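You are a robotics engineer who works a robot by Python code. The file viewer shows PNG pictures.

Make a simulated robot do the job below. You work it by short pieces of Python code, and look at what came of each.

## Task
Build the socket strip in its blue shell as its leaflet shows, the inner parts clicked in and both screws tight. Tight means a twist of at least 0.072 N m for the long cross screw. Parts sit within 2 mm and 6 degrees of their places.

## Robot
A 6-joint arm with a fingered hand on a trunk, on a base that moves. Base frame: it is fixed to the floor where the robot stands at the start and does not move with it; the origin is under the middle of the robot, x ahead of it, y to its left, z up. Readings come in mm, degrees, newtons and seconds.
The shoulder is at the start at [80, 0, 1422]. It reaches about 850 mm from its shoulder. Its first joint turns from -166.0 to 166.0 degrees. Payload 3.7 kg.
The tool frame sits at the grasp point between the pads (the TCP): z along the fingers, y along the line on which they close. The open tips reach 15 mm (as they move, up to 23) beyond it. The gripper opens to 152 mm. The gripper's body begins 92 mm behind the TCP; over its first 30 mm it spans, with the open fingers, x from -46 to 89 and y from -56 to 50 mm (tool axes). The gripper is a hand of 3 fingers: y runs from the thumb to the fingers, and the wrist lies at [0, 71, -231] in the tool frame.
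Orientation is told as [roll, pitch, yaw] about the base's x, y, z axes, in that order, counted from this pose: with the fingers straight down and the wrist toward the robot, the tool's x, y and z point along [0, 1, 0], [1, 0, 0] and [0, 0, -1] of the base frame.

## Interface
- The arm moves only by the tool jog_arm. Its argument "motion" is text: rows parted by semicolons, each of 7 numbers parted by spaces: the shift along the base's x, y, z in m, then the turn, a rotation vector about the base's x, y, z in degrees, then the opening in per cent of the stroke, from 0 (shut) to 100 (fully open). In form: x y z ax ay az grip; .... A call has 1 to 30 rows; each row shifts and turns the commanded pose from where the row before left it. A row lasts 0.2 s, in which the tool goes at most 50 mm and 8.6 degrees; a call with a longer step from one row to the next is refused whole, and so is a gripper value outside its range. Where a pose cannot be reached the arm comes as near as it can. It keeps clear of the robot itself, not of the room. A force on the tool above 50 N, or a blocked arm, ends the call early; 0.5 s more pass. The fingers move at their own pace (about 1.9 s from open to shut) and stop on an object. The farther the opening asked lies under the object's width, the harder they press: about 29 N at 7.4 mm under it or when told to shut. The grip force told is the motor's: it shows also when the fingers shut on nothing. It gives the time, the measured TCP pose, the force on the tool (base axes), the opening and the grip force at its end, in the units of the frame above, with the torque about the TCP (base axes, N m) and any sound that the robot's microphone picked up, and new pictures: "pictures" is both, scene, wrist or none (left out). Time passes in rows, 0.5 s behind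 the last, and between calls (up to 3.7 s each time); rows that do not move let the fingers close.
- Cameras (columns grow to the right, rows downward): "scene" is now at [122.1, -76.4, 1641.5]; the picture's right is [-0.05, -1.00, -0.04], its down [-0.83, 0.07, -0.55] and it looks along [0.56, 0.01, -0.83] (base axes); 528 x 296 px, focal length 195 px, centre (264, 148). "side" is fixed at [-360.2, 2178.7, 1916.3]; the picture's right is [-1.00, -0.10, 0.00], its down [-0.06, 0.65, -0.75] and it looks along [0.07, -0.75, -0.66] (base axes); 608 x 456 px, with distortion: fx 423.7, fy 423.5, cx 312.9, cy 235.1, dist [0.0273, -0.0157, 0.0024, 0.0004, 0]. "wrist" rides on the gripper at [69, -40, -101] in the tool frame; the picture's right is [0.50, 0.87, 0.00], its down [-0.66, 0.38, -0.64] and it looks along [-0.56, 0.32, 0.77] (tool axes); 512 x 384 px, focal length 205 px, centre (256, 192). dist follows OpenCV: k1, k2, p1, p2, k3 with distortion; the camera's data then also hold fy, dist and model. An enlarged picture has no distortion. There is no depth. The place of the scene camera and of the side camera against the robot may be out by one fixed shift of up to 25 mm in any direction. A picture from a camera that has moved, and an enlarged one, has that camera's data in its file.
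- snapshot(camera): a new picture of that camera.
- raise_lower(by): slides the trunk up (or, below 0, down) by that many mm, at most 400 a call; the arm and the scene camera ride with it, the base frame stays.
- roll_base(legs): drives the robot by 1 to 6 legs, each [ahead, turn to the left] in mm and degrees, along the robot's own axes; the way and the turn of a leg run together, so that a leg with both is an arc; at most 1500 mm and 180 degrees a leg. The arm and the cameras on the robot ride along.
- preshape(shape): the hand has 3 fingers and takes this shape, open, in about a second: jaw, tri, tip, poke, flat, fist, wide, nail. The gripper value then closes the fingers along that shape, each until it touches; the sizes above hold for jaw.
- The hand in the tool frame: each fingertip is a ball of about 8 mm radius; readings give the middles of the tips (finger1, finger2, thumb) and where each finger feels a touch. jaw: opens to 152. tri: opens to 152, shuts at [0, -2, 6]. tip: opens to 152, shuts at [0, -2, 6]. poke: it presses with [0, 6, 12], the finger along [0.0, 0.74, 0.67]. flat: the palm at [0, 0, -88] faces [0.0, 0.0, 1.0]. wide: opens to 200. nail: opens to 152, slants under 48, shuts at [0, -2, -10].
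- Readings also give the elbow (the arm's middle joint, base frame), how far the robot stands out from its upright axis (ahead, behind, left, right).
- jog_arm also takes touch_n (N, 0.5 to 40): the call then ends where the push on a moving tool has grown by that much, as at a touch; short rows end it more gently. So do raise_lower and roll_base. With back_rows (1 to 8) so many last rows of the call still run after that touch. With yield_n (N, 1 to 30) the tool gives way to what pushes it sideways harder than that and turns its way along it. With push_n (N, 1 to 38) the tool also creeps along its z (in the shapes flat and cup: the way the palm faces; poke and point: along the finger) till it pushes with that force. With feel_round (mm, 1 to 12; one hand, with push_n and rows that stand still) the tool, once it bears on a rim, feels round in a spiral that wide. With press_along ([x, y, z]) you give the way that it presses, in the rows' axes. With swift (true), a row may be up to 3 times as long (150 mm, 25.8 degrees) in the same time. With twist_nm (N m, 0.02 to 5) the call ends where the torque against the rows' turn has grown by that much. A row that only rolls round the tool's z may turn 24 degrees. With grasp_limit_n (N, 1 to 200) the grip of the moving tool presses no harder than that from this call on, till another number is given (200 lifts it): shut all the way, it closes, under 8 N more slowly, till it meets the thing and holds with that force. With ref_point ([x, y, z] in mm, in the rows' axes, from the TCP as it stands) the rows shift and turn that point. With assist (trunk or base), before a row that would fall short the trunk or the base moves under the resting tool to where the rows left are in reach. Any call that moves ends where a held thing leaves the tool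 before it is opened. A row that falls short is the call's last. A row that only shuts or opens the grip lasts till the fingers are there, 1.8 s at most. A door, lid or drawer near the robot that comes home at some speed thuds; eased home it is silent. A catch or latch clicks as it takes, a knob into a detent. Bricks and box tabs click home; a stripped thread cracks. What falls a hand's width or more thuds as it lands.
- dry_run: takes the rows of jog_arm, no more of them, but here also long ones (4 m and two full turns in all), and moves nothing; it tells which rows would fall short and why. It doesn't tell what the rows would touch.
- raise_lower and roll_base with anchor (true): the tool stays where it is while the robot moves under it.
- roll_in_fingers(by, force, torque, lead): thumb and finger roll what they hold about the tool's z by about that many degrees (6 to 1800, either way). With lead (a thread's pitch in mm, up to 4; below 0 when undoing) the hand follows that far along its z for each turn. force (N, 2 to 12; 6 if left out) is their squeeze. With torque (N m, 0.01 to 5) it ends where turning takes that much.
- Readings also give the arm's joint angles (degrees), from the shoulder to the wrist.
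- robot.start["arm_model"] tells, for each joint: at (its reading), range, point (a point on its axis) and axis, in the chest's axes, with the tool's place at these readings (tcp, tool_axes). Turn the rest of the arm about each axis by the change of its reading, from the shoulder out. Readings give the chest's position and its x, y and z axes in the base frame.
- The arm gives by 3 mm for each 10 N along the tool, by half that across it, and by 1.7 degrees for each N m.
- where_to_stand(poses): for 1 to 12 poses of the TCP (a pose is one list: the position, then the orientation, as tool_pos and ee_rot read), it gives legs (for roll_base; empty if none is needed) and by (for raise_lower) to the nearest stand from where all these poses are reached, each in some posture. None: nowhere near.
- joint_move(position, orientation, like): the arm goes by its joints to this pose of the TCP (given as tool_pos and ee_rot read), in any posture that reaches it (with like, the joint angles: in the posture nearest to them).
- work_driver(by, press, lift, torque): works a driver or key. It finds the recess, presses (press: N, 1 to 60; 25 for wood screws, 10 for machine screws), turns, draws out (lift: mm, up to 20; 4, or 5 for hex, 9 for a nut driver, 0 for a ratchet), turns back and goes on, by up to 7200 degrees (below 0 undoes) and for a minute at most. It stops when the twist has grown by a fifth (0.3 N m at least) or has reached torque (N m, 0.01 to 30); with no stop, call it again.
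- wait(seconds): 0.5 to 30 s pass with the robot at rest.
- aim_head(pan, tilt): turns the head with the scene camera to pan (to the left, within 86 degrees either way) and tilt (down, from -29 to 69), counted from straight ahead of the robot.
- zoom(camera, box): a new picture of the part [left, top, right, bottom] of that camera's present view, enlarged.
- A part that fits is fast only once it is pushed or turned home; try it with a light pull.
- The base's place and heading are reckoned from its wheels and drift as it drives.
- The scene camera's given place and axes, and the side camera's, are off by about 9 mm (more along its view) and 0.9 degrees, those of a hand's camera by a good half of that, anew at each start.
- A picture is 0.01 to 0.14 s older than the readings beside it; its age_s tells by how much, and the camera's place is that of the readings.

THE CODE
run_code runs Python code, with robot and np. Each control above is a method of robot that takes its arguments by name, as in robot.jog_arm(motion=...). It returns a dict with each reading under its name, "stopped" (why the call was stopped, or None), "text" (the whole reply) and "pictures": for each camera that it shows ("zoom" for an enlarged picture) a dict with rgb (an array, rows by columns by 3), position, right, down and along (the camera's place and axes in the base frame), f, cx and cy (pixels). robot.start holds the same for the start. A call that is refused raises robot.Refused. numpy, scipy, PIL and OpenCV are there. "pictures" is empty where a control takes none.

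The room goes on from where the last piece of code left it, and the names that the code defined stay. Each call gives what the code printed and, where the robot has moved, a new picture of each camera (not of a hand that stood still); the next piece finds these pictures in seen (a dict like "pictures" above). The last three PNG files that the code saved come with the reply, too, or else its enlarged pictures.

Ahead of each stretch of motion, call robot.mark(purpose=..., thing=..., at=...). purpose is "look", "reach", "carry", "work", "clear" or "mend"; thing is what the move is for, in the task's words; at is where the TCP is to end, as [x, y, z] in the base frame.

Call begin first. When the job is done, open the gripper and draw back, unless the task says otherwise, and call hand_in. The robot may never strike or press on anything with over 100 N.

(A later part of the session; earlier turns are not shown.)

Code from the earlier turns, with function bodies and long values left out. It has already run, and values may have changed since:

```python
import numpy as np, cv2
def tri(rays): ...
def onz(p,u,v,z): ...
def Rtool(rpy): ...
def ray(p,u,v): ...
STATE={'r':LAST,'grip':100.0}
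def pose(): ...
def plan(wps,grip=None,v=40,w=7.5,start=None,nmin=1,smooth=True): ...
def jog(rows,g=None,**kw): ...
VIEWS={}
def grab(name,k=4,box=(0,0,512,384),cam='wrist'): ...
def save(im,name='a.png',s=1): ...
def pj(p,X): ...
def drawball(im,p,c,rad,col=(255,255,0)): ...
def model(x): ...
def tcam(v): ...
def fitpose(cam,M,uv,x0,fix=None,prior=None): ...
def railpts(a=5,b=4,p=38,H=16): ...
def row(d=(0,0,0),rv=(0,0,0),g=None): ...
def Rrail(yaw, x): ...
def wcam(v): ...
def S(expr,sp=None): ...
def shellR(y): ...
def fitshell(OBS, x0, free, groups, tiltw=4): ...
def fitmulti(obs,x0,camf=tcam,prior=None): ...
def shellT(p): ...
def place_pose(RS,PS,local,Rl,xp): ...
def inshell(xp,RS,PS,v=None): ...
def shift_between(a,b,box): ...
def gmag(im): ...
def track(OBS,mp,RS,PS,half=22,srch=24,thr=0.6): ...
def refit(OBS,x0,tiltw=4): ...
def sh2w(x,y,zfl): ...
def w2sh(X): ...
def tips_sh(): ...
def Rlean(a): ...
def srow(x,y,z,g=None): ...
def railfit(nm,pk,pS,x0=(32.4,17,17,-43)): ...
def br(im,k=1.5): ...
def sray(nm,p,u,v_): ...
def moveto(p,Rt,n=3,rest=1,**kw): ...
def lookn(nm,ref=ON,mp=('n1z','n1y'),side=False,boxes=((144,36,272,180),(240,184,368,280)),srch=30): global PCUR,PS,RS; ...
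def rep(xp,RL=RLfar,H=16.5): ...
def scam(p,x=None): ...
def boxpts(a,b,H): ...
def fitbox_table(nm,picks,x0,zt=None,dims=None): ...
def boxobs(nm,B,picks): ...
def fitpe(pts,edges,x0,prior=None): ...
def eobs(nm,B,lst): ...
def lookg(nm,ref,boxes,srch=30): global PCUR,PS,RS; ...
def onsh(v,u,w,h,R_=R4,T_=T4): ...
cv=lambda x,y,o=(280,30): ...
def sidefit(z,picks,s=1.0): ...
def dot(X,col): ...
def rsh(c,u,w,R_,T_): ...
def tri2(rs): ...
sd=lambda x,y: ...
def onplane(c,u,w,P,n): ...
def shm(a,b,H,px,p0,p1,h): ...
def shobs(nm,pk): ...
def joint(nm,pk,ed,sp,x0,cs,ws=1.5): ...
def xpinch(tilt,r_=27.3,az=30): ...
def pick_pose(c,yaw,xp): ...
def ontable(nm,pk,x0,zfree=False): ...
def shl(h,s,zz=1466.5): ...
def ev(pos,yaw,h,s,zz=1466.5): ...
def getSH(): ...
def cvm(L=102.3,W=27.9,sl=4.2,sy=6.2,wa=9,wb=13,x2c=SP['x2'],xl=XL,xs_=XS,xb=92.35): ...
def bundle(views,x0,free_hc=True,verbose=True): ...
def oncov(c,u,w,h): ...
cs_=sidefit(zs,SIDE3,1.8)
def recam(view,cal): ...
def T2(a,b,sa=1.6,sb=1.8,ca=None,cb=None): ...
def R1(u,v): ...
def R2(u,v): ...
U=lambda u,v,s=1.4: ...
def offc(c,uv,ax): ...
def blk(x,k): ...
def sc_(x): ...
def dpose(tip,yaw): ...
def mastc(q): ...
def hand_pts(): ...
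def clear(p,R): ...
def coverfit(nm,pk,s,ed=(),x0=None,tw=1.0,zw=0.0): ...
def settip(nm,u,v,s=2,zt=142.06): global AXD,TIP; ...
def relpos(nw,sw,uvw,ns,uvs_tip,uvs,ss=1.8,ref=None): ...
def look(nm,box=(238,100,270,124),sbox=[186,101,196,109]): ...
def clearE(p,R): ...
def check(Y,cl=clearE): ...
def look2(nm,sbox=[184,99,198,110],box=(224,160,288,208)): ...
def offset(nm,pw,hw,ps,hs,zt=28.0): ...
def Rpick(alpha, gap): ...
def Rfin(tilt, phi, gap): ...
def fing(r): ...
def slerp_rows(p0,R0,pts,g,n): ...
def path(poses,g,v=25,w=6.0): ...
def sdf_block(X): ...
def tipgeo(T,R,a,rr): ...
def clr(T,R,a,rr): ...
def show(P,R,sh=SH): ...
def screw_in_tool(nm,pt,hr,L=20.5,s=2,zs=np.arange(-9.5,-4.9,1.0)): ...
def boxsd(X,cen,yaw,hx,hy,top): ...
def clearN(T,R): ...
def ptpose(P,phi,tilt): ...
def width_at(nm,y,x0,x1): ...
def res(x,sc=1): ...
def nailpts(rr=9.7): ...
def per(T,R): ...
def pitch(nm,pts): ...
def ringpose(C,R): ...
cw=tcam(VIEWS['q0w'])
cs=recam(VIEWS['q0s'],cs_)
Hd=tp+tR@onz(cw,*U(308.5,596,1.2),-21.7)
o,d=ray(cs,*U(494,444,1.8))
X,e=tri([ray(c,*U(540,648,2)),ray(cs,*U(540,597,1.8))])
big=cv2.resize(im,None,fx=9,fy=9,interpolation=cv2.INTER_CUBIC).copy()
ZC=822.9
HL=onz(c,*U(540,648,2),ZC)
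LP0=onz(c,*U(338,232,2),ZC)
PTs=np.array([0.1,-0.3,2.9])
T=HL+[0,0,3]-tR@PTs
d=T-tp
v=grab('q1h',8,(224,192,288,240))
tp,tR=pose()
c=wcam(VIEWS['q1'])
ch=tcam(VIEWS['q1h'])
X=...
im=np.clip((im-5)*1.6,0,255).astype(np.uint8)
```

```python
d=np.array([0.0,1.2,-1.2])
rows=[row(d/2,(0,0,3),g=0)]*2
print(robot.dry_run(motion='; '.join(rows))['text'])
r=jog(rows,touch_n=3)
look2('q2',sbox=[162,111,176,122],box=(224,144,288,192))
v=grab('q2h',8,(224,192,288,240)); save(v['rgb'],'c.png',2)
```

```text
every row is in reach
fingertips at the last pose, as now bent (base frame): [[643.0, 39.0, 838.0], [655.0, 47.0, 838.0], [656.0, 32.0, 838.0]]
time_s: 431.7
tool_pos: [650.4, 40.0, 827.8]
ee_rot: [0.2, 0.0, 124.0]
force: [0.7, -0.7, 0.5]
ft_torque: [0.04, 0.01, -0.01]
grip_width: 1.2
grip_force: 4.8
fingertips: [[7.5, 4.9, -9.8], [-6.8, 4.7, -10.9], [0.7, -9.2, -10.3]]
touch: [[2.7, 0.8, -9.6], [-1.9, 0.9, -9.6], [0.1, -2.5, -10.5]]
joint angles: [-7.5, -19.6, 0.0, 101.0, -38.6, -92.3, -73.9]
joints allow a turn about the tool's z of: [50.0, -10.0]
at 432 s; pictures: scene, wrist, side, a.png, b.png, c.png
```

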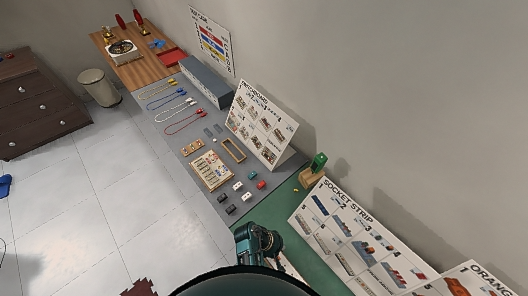

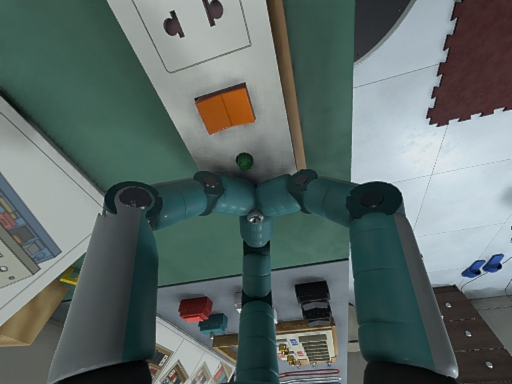

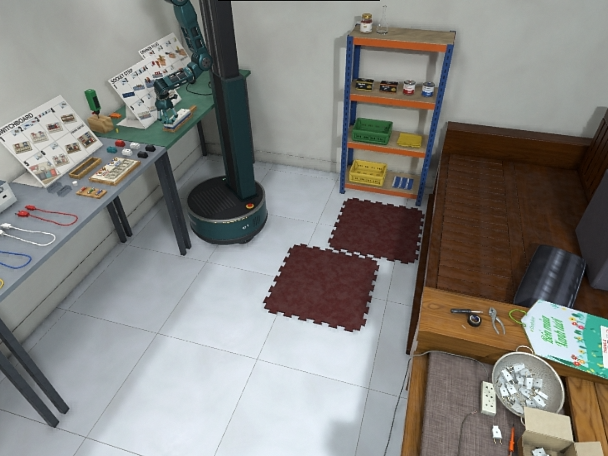

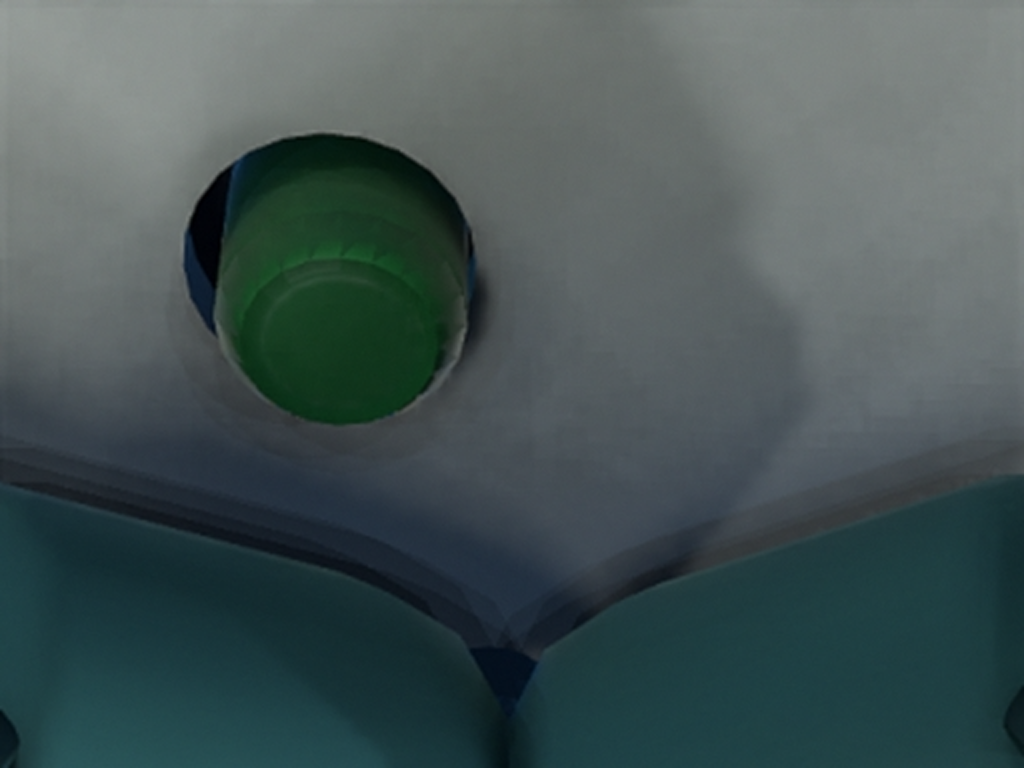

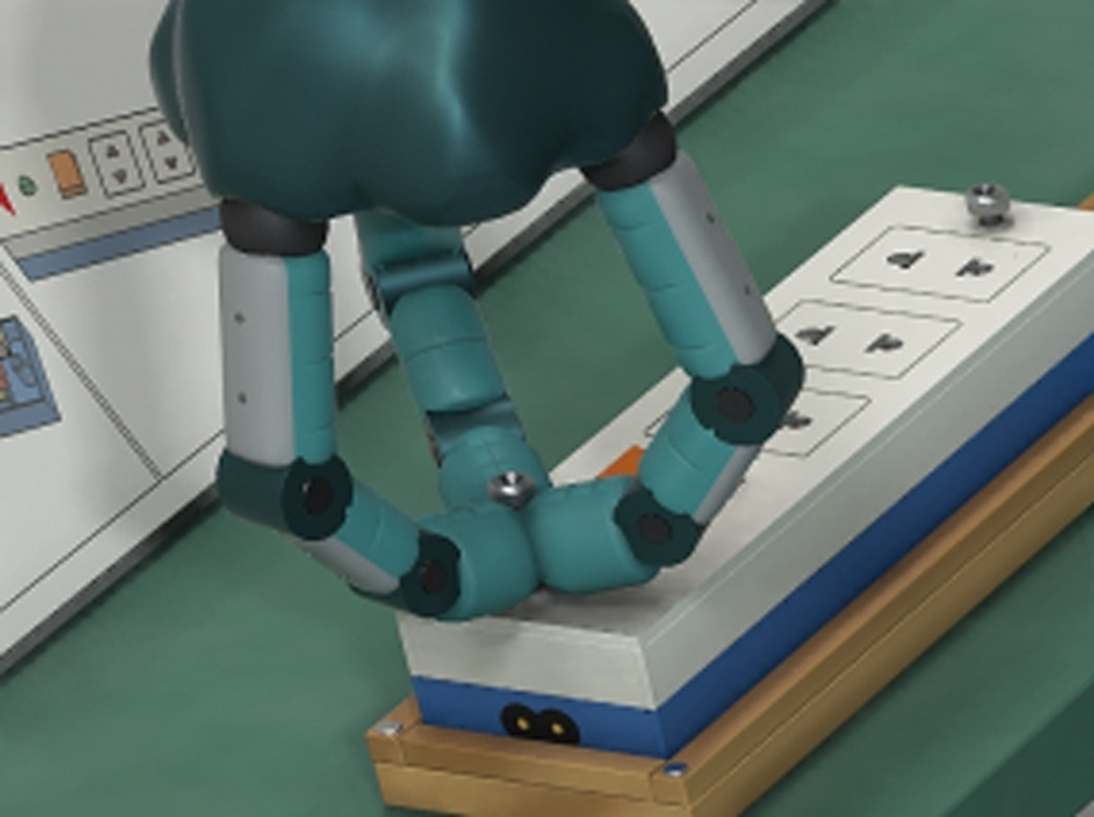

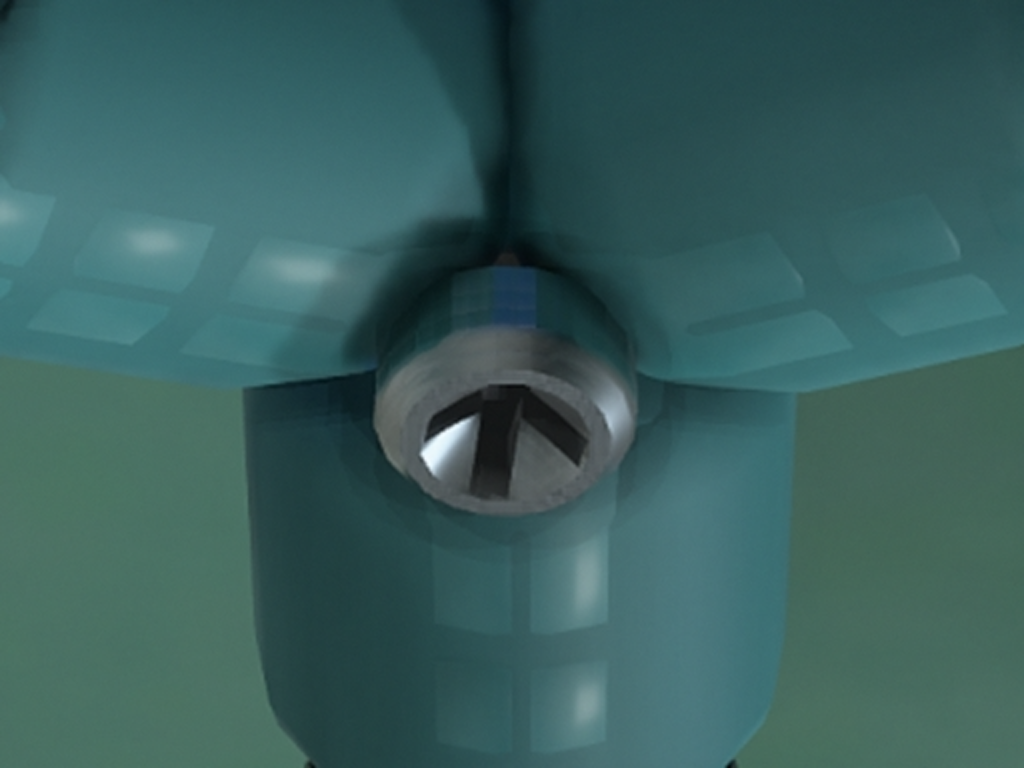

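```python
tp,tR=pose();ct=tcam(VIEWS['q2']);ch=tcam(VIEWS['q2h']);c0_=wcam(VIEWS['q0'])
print('head',[onz(ch,*U(505,441,2),z).round(2) for z in(-21,-21.7,-22.5)])
dv=tR.T@(HL-LP0)
for zt in (4.2,4.9,5.6):
    print(zt,(onz(ct,*U(329,258,2),zt)+dv).round(2),onz(ct,*U(490,701,2),zt).round(2))
for nm,w in (('q0',275),('q1',286),('q2',291)):
    v=VIEWS[nm];print(nm,v['tp'][2],w)
```

```text
head [array([ -0.45,   0.04, -21.  ]), array([  0.22,  -0.35, -21.7 ]), array([  0.98,  -0.78, -22.5 ])]
4.2 [ 0.91 -1.46  4.15] [ 0.92 -1.48  4.2 ]
4.9 [ 0.52 -1.29  4.85] [ 0.43 -1.21  4.9 ]
5.6 [ 0.13 -1.12  5.55] [-0.06 -0.93  5.6 ]
q0 835.5 275
q1 829.7 286
q2 827.8 291
at 432 s; pictures: none, as the robot has not moved
```

```python
robot.mark(purpose='carry',thing='second cross screw',at=[651,39,820.5])
rows=[row((0.15,-0.4,-0.3),g=0)]*2+[row((0,0,-0.7),g=0)]*5+[row((0,0,-0.6),g=0)]*4
r=jog(rows,touch_n=2.5)
look2('q3',sbox=[162,111,176,122],box=(224,148,288,196))
v=grab('q3h',8,(224,192,288,240)); save(v['rgb'],'c.png',2)
```

```text
time_s: 434.4
tool_pos: [652.3, 38.3, 820.7]
ee_rot: [0.2, 0.0, 124.0]
force: [0.0, -0.2, -0.7]
ft_torque: [0.06, -0.02, 0.01]
grip_width: 1.6
grip_force: 5.2
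fingertips: [[7.5, 4.9, -9.8], [-6.8, 4.7, -10.9], [0.7, -9.2, -10.3]]
touch: [[2.3, 0.4, -9.8], [-2.6, 0.5, -9.7], [0.5, -2.9, -9.9]]
joint angles: [-7.3, -19.3, 0.0, 99.2, -38.6, -91.0, -73.1]
joints allow a turn about the tool's z of: [50.0, -10.0]
at 434 s; pictures: scene, wrist, side, a.png, b.png, c.png
```

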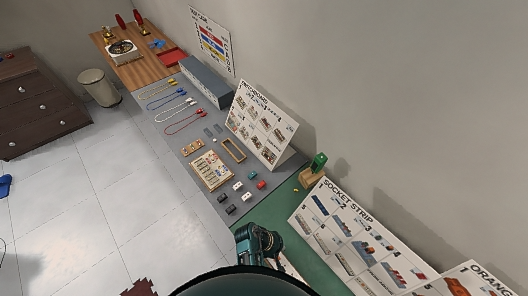

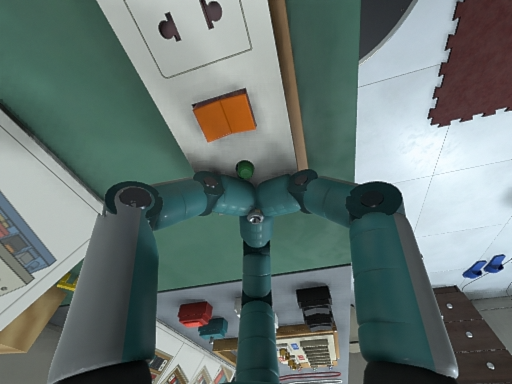

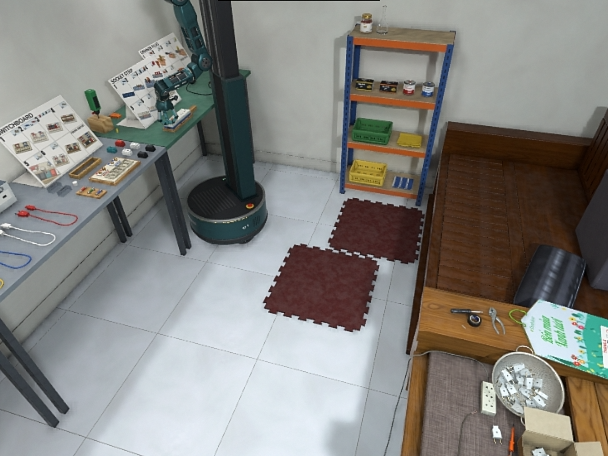

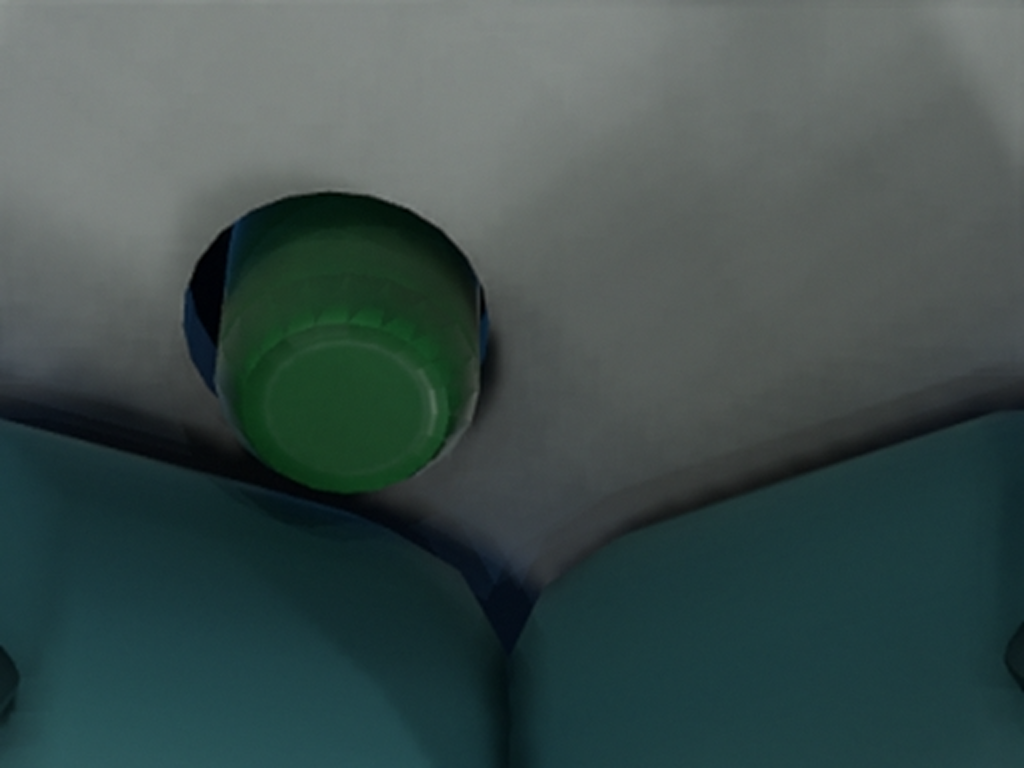

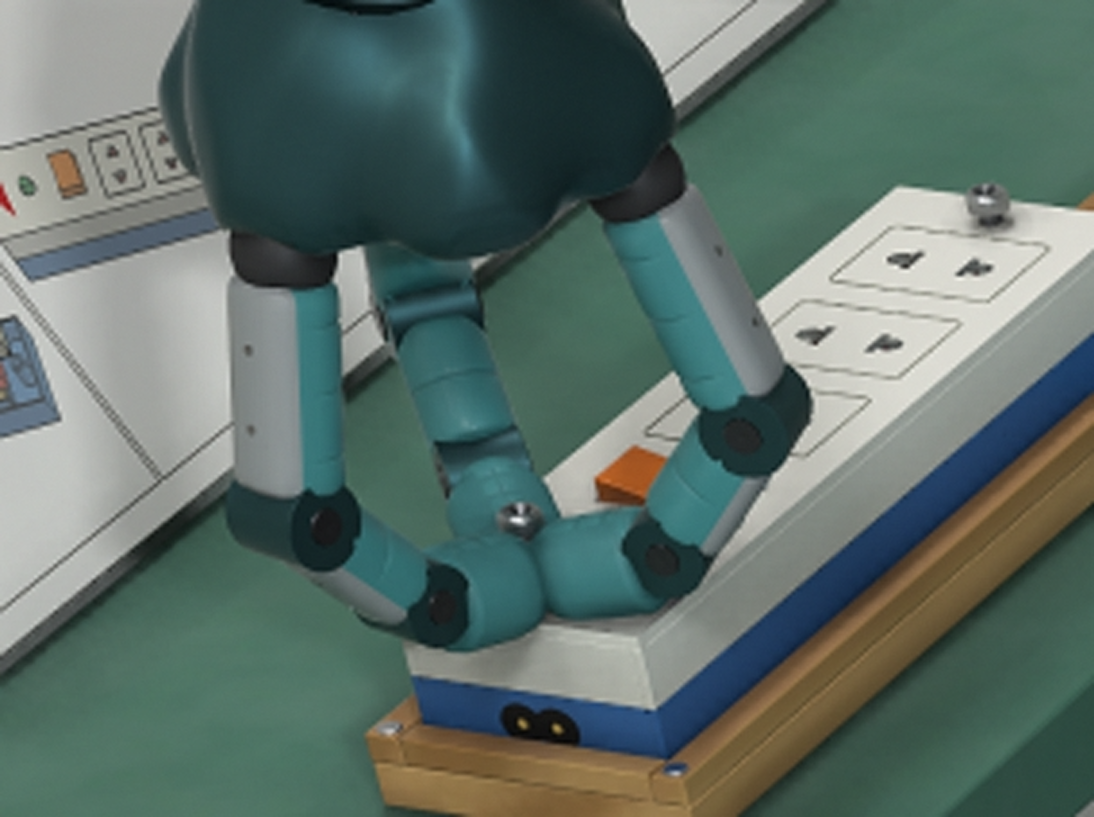

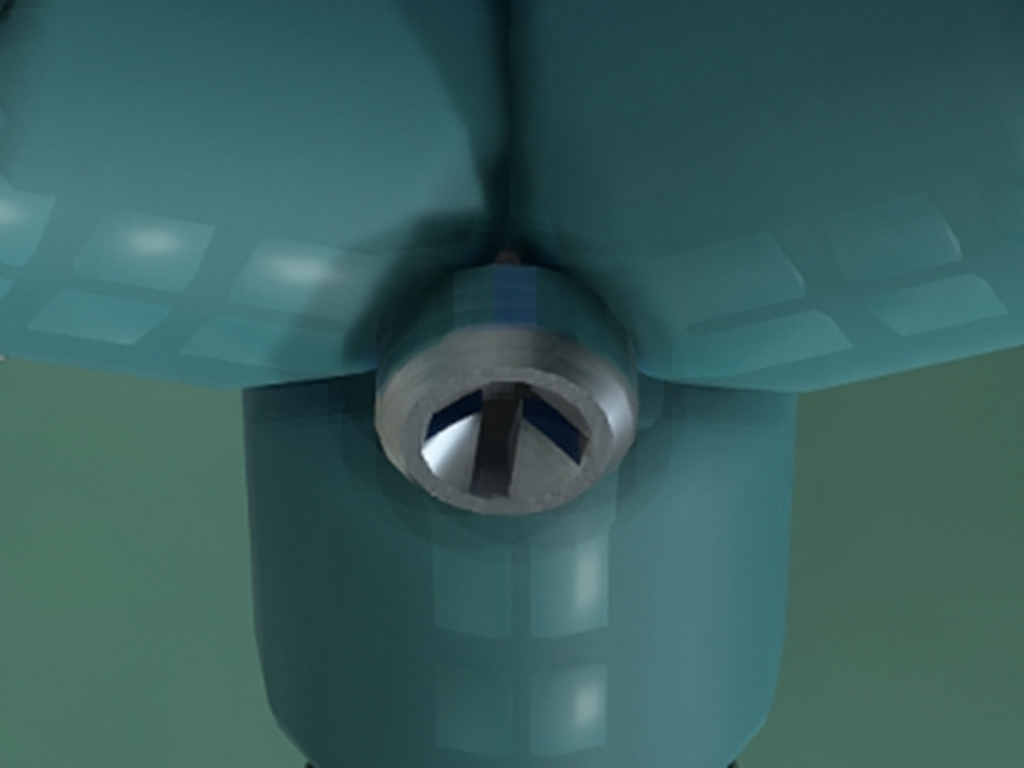

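```python
tp,tR=pose();ct=tcam(VIEWS['q3'])
for zt in (-2.5,-1.8): print(zt,(onz(ct,*U(337,322,2),zt)+tR.T@(HL-LP0)).round(2))
r=jog([row((0,0,-0.4),g=0),row(g=4),row(g=7),row(g=7)],touch_n=3)
look2('q4',sbox=[162,111,176,122],box=(224,176,288,224))
print(r.get('touch'))
```

```text
-2.5 [ 0.3  -0.51 -2.55]
-1.8 [-0.13 -0.31 -1.85]
time_s: 436.0
tool_pos: [652.2, 38.2, 821.2]
ee_rot: [0.2, 0.0, 124.0]
force: [-0.1, -0.3, -0.7]
mean force: [-0.09, -0.03, 0.03]
ft_torque: [0.0, -0.03, 0.01]
grip_width: 10.3
grip_force: 0.0
fingertips: [[10.0, 6.8, -10.7], [-12.1, 6.9, -10.1], [0.4, -13.4, -10.2]]
joint angles: [-7.3, -19.4, 0.0, 99.3, -38.6, -91.1, -73.1]
joints allow a turn about the tool's z of: [50.0, -10.0]
None
at 436 s; pictures: scene, wrist, side, a.png, b.png
```

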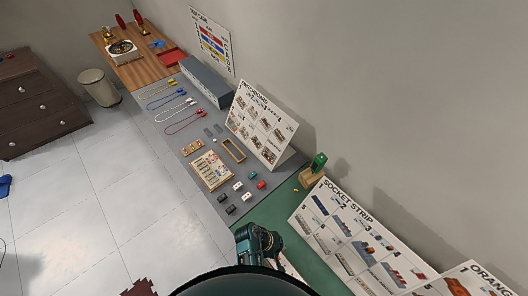

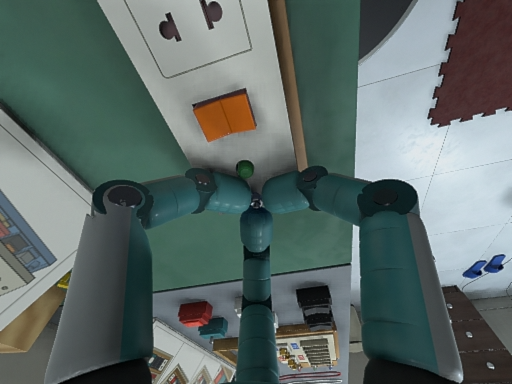

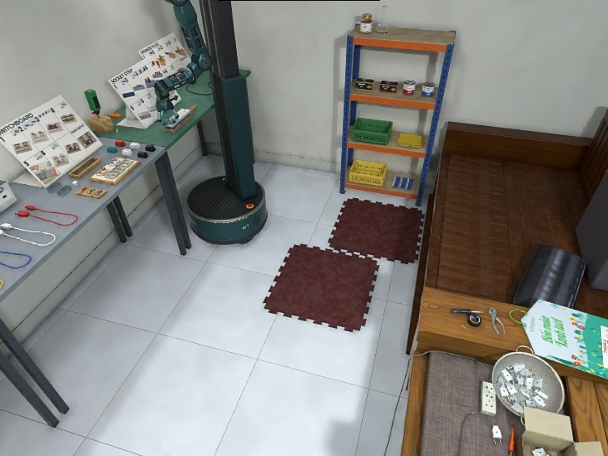

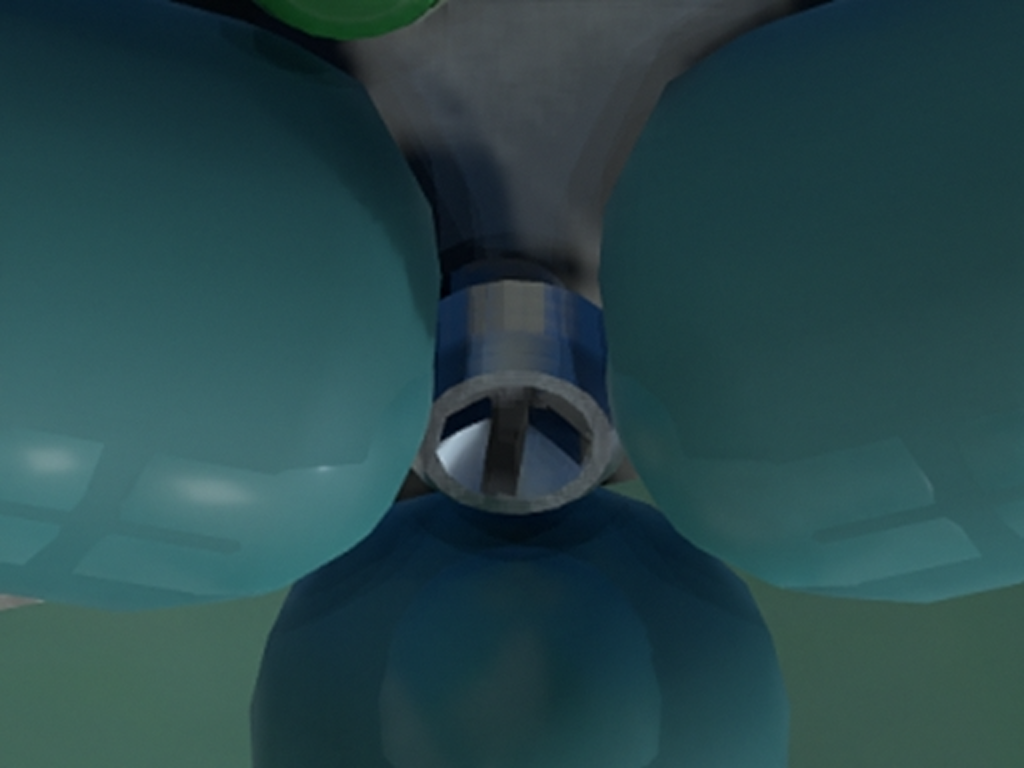

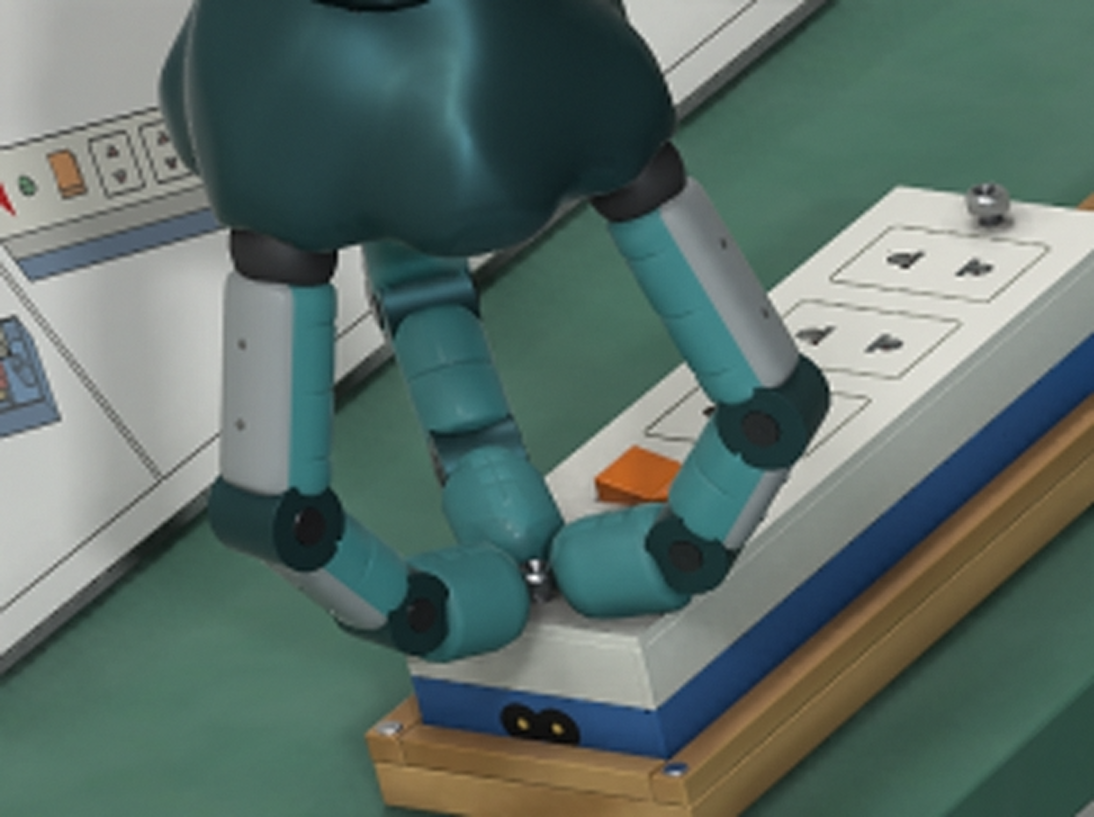

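```python
robot.mark(purpose='clear',thing='second cross screw',at=[660,38,845])
rows=[row((0,0,3),g=10),row((0,0,8),g=12),row((4,0,8),(0,0,-2),g=12),row((5,0,5),(0,0,-2),g=12)]
print(robot.dry_run(motion='; '.join(rows))['text'])
r=jog(rows)
look2('q5',sbox=[162,111,176,122],box=(232,140,296,188))
```

```text
every row is in reach
fingertips at the last pose, as now bent (base frame): [[647.0, 39.0, 855.0], [667.0, 51.0, 855.0], [667.0, 27.0, 855.0]]
time_s: 437.1
tool_pos: [661.3, 37.4, 845.8]
ee_rot: [0.2, -0.1, 120.3]
force: [0.2, -0.4, 0.5]
ft_torque: [0.03, -0.03, 0.02]
grip_width: 17.7
grip_force: 0.0
fingertips: [[14.9, 8.9, -10.0], [-15.4, 9.1, -9.7], [-0.5, -17.2, -10.0]]
joint angles: [-4.4, -18.8, 0.0, 104.4, -38.6, -95.9, -76.0]
joints allow a turn about the tool's z of: [30.0, -10.0]
at 437 s; pictures: scene, wrist, side, a.png, b.png
```

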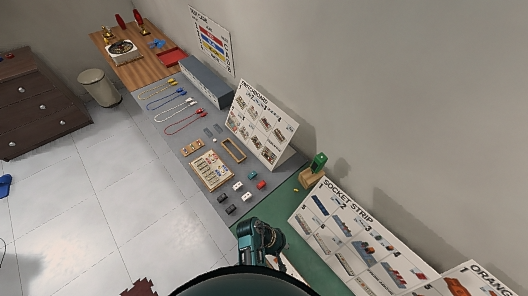

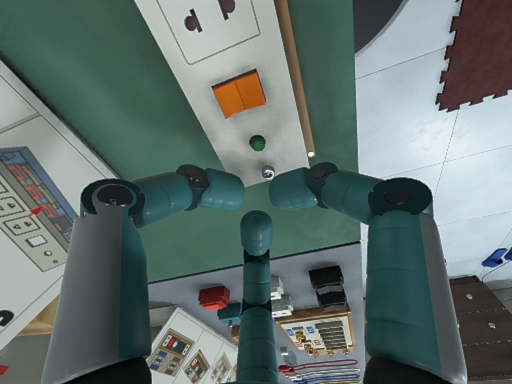

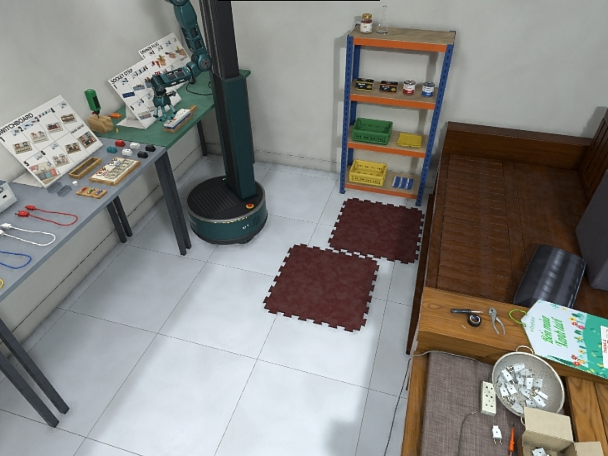

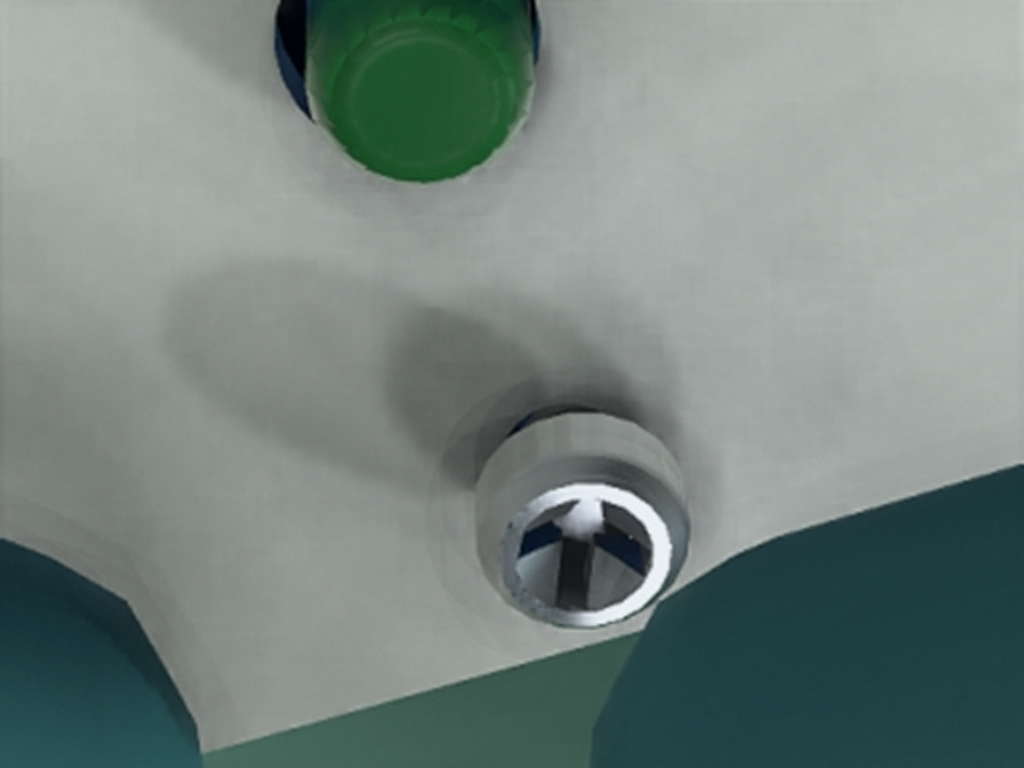

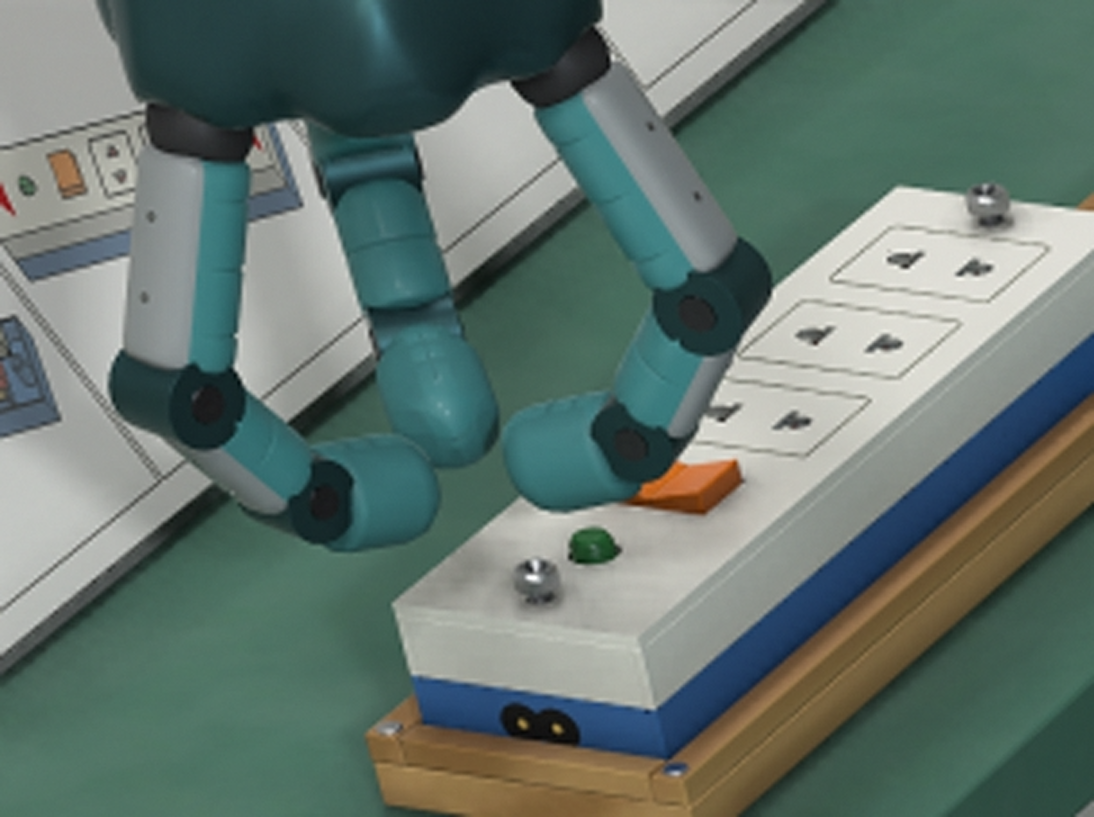

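```python
rows1,Y1,g=plan([((690,45,880),120),((770,66,955),125)],12,v=40)
print(robot.dry_run(motion='; '.join(rows1))['text']);check(Y1)
rows2,Y2,g=plan([((825,80,1000),128),((935,108,1062),132),((1010,80,1058),132),((1036,65,1050),132)],46,v=42,start=(Y1[-1,:3],Rtool(Y1[-1,3:])))
check(Y2)
print([k for k in VIEWS])
```

```text
every row is in reach
fingertips at the last pose, as now bent (base frame): [[752.0, 66.0, 964.0], [776.0, 83.0, 964.0], [779.0, 53.0, 964.0]]
[661.  37. 846. 120.] [ -4. -18. 104. -39. -96. -76.] m 19 mast 17 leaf 106
[674.  41. 861. 120.] [ -3. -17. 107. -39. -98. -80.] m 17 mast 25 leaf 104
[700.  48. 889. 121.] [   1.  -13.  110.  -40. -101.  -87.] m 14 mast 45 leaf 97
[728.  55. 915. 122.] [   3.   -9.  112.  -41. -103.  -95.] m 12 mast 71 leaf 87
[756.  62. 942. 124.] [   6.   -4.  113.  -42. -105. -102.] m 10 mast 99 leaf 77
[770.  66. 955. 125.] [   7.   -2.  113.  -42. -105. -105.] m 10 mast 115 leaf 72
[770.  66. 955. 125.] [   7.   -2.  113.  -42. -105. -105.] m 10 mast 115 leaf 72
[785.  70. 967. 126.] [   8.    1.  113.  -42. -106. -108.] m 9 mast 131 leaf 66
[815.  77. 991. 127.] [  10.    7.  111.  -42. -107. -113.] m 8 mast 164 leaf 54
[ 847.   85. 1012.  129.] [  11.   13.  108.  -42. -107. -117.] m 8 mast 197 leaf 42
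[ 880.   94. 1031.  130.] [  12.   19.  103.  -41. -107. -120.] m 8 mast 230 leaf 35
[ 913.  102. 1050.  131.] [  14.   25.   97.  -40. -106. -122.] m 9 mast 262 leaf 39
[ 948.  103. 1061.  132.] [  16.   31.   90.  -39. -103. -122.] m 12 mast 287 leaf 54
[ 984.   90. 1059.  132.] [  19.   35.   81.  -37.  -98. -122.] m 17 mast 304 leaf 55
[1020.   74. 1055.  132.] [  22.   40.   71.  -36.  -92. -121.] m 23 mast 320 leaf 46
[1036.   65. 1050.  132.] [  24.   42.   65.  -36.  -88. -120.] m 27 mast 326 leaf 47
['w0', 'w1', 'w1old', 'w2', 'w2f', 'w2b', 'w3', 'w4', 's1', 's1z', 's1y', 's2z', 's2y', 'tmp', 's3z', 's3y', 's4z', 's4y', 's5z', 's5y', 's6z', 's6y', 'm1', 'm1y', 'm1z', 'm2', 'm3', 'm4', 'm5', 'm6', 'm7z', 'm7y', 'm8z', 'm8y', 'm9z', 'm9y', 'm10z', 'm10y', 'm11z', 'm11y', 'm12z', 'm12y', 'm13z', 'm13y', 'r1', 'scr1', 'sh1a', 'r2', 'r3', 'r4', 'r5', 'r6', 'n1z', 'n1y', 'n2z', 'n2y', 'n3z', 'n3y', 'n4z', 'n4y', 'n5z', 'n5y', 'l1', 'l1s', 'l1c', 'l2', 'l3', 'l4', 'l4z', 'sw0', 'l5_0', 'l5_1', 'l6_0', 'l6_1', 'sw1', 'sw2', 'sw3', 'sw4', 'sw4_0', 'sw4_1', 'sw5', 'sw5_0', 'sw5_1', 'sw6', 'sw6_0', 'sw6_1', 'sw7', 'sw7_0', 'sw7_1', 'sw8', 'sw8_0', 'sw8_1', 'sw9', 'sw10', 'sw11_0', 'sw11_1', 'lf4', 'shs', 't3a', 't3b', 't3c', 't3d', 't3e', 't3f', 't3g', 't3h', 't3i', 't3j', 't3k', 't3l', 't1a', 't1b', 't1c', 't1d', 't1e', 't1f', 't1g', 't1h', 't1i', 't1j', 't1k', 't2a', 't2b', 't2d', 't2e', 't2f', 'cov', 'ins', 'c1', 'c2', 'c3', 'c4', 'c4s', 'c4w', 'c5w', 'c5s', 'c9w', 'c9full', 'c10w', 'c11w', 'c11s', 'drv_s', 'drv_side', 'lf_s', 'lf_side', 'drv_side2', 'drv_s2', 'cv_done', 'cv_side', 'scr_s', 'scr_side', 'd1', 'd1f', 'd1side', 'd2', 'd3', 'd3z', 'd4', 'd4side', 'd4t', 'd4side2', 'e1', 'e1z', 'e1t', 'e1f', 'f1', 'f1side', 'f2', 'f3', 'f3side', 'f3t', 'f3f', 'f3s', 'g1', 'g1s',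 'g2', 'g2s', 'g3', 'g3s', 'g4', 'g4s', 'g5', 'g5s', 'g6', 'g6s', 'g7', 'g7s', 'h1', 'h1t', 'h2', 'h2s', 'h3', 'h3s', 'h4', 'h4z', 'h4zs', 'h5z', 'h5zs', 'h6z', 'h6zs', 'h7', 'i0', 'i1', 'i1z', 'i1s', 'i2', 'i2s', 'i2b', 'i3', 'i3s', 'i4', 'i4s', 'i4b', 'j1', 'j1s', 'j2', 'j2s', 'j3', 'j3s', 'j4', 'j4s', 'j5', 'j5s', 'j6', 'j6s', 'j7', 'j7s', 'j8', 'j8s', 'j9', 'j9s', 'j10', 'j10s', 'k0', 'k1', 'k1s', 'k2', 'k2s', 'm0', 'm0s', 'm1b', 'm1s', 'n1', 'n1s', 'n2', 'n2s', 'n3', 'n3s', 'c0', 'c0s', 'c0w', 'c1s', 'c2s', 'c2w', 'c3s', 'c5', 'c6', 'c6s', 'c7', 'c7s', 'c8', 'c8s', 'c9', 'c9s', 'sv', 'n0', 'n0s', 'n4', 'n4s', 'n4w', 'n5', 'n5s', 'n6', 'n6s', 'n6w', 'n7', 'n7s', 'n7w', 'n8', 'n8s', 'n9', 'n9s', 'n9w', 'n10', 'n10s', 'n11', 'n11s', 'p0', 'p0s', 'p1', 'p1s', 'p2', 'p2s', 'p3', 'p3s', 'p4', 'p5', 'p5s', 'q0', 'q0s', 'q0w', 'q1', 'q1s', 'q1h', 'q2', 'q2s', 'q2h', 'q3', 'q3s', 'q3h', 'q4', 'q4s', 'q5', 'q5s']
at 437 s; pictures: scene, wrist, side
```

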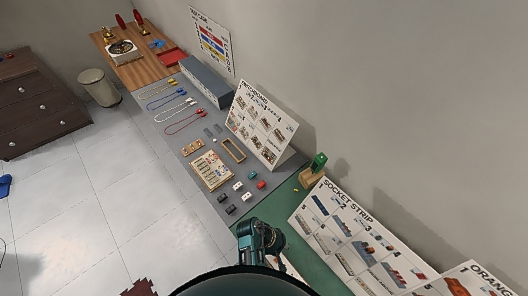

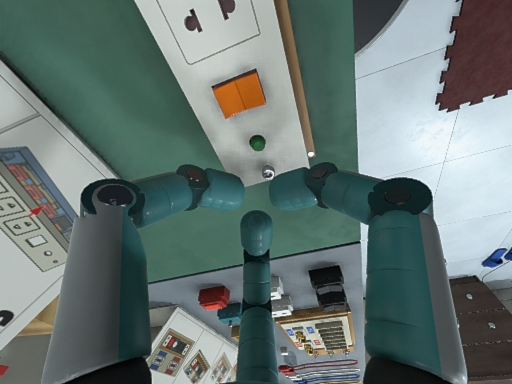

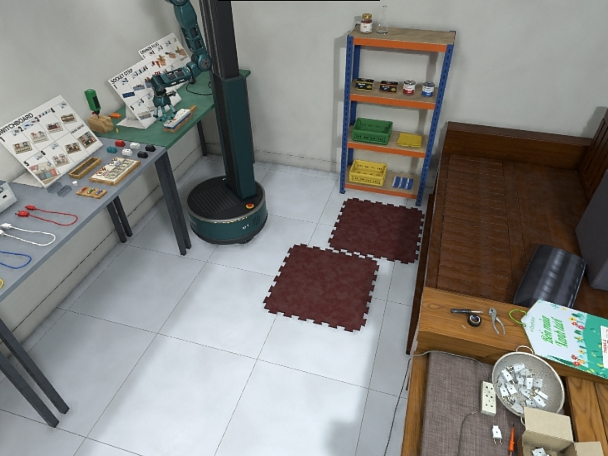

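```python
robot.mark(purpose='reach',thing='electric screwdriver',at=[1036.9,63.8,928])
rows1,Y1,g=plan([((690,45,880),120),((755,62,942),124)],12,v=40)
r=jog(rows1)
r=robot.preshape(shape='jaw');STATE['r']=r;STATE['grip']=100
rows2,Y2,g=plan([((825,82,1000),128),((935,110,1062),132),((1010,80,1058),132),((1036,65,1050),132)],46,v=40)
t=robot.dry_run(motion='; '.join(rows2))['text'];print(t)
if t.startswith('every'):
    r=jog(rows2)
    v=grab('u0',4,(160,96,416,288)); save(v['rgb'],'a.png',1.2)
```

```text
time_s: 438.6
tool_pos: [754.8, 64.9, 940.6]
ee_rot: [0.0, 0.0, 123.8]
force: [0.6, 0.9, -1.3]
ft_torque: [0.01, 0.01, -0.01]
grip_width: 17.7
grip_force: 0.0
fingertips: [[14.9, 8.9, -10.0], [-15.4, 9.1, -9.7], [-0.5, -17.2, -10.0]]
joint angles: [5.7, -4.9, 0.0, 113.3, -41.7, -104.7, -101.4]
joints allow a turn about the tool's z of: [10.0, -70.0]
every row is in reach
fingertips at the last pose, as now bent (base frame): [[955.0, 46.0, 1043.0], [1061.0, 141.0, 1043.0], [1091.0, 2.0, 1044.0]]
time_s: 442.0
tool_pos: [1037.5, 64.9, 1051.2]
ee_rot: [-0.1, -0.1, 131.9]
force: [-0.3, 0.2, 0.8]
ft_torque: [-0.01, 0.04, 0.02]
grip_width: 69.6
grip_force: 0.1
fingertips: [[37.4, 22.0, 6.2], [-37.0, 21.6, 6.1], [0.7, -42.3, 6.8]]
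joint angles: [23.9, 41.6, 0.0, 66.5, -35.5, -88.6, -120.7]
joints allow a turn about the tool's z of: [50.0, -50.0]
at 442 s; pictures: scene, wrist, side, a.png
```

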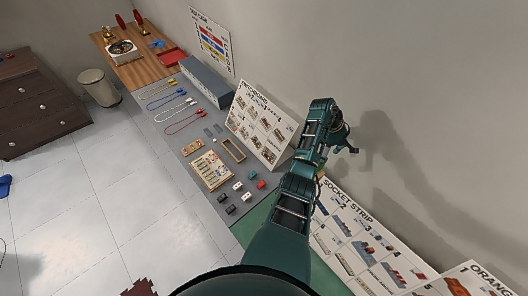

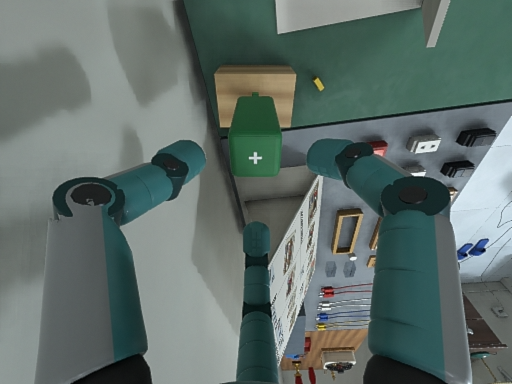

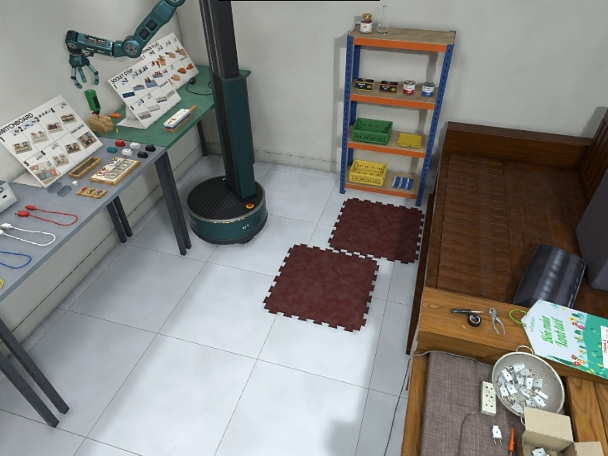

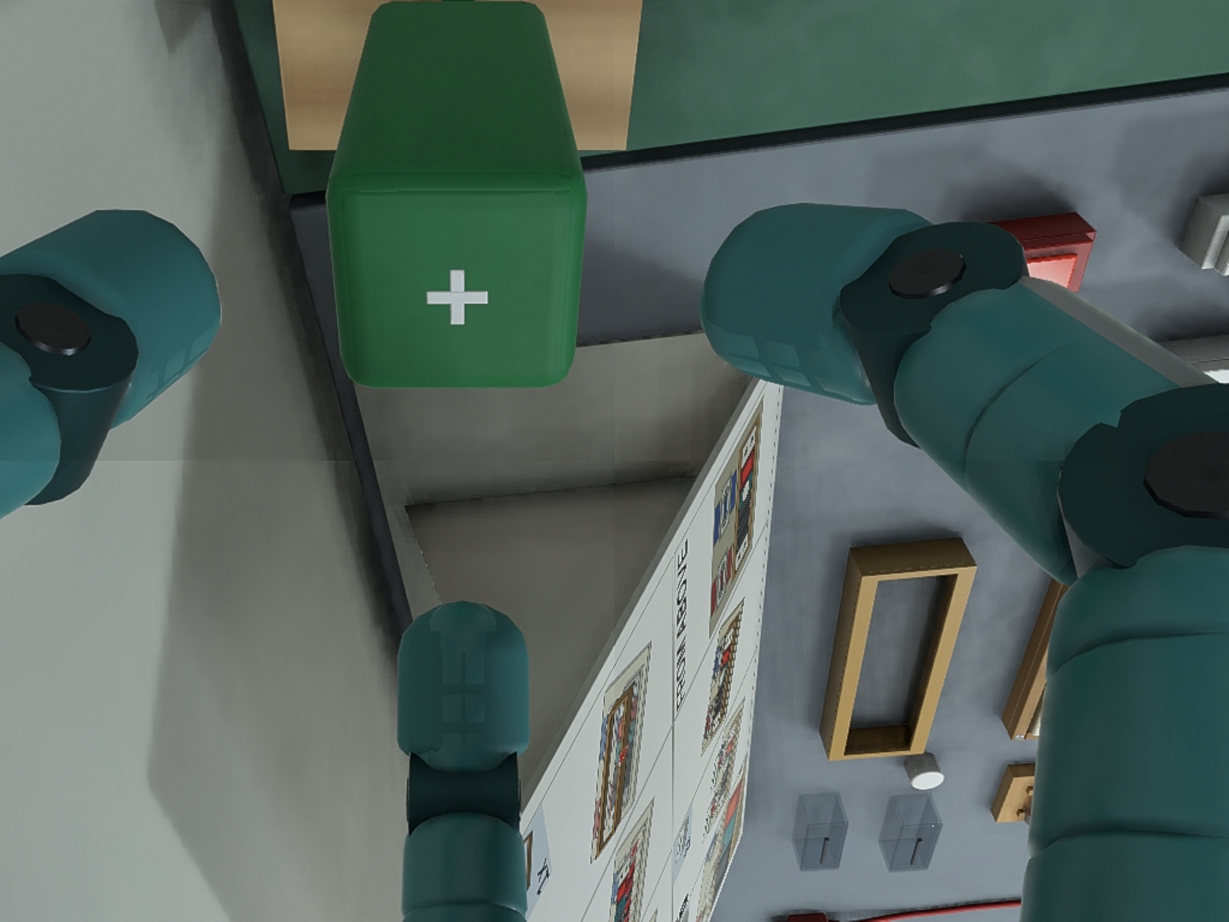

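```python
c=wcam(VIEWS['u0']);tp,tR=pose()
pts={'plus':(457.5,297),'nearL':(330,190),'nearR':(586,190),'farL':(343,380),'farR':(575,380),'far':(458,386),'near':(458,180)}
for k,p in pts.items(): X=onz(c,*U(*p,1.2),1004 if k!='plus' else 1005);print(k,X.round(1),(tR.T@(X-tp)).round(1))
for nm in ('d2','d3','i1','i2'):
    print(nm,VIEWS[nm].get('tp'))
z=robot.zoom(camera='wrist',box=[302,72,334,96])['pictures']['zoom'];save(z['rgb'],'b.png',1)
X=onz(z,256,192,783);print('yellow',X)
ps=robot.start['pictures']['side'];u,v=pj(recam(ps,cs_),X);print(u,v)
save(cv2.resize(ps['rgb'][int(v)-12:int(v)+12,int(u)-16:int(u)+16],None,fx=16,fy=16,interpolation=cv2.INTER_CUBIC),'c.png',1)
```

```text
plus [1038.4   66.4 1005. ] [-1.6  0.4 46.2]
nearL [1051.5   42.7 1004. ] [  4.5 -26.   47.1]
nearR [1013.6   55.1 1004. ] [24.4  8.5 47.2]
farL [1063.5   76.9 1004. ] [-27.2  -8.5  47.2]
farR [1023.9   89.8 1004. ] [-6.5 27.5 47.3]
far [1044.3   84.5 1004. ] [-18.1  10.   47.2]
near [1032.1   47.3 1004. ] [15.9 -9.5 47.2]
d2 [1035.8   72.7  973.1]
d3 [1033.6   72.9  928.9]
i1 [ 605.3 -238.5  861.9]
i2 [ 602.9 -236.7  820.8]
yellow [940.42  97.08 783.  ]
117.22370151023702 131.59233837501074
at 442 s; pictures: b.png, c.png
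```

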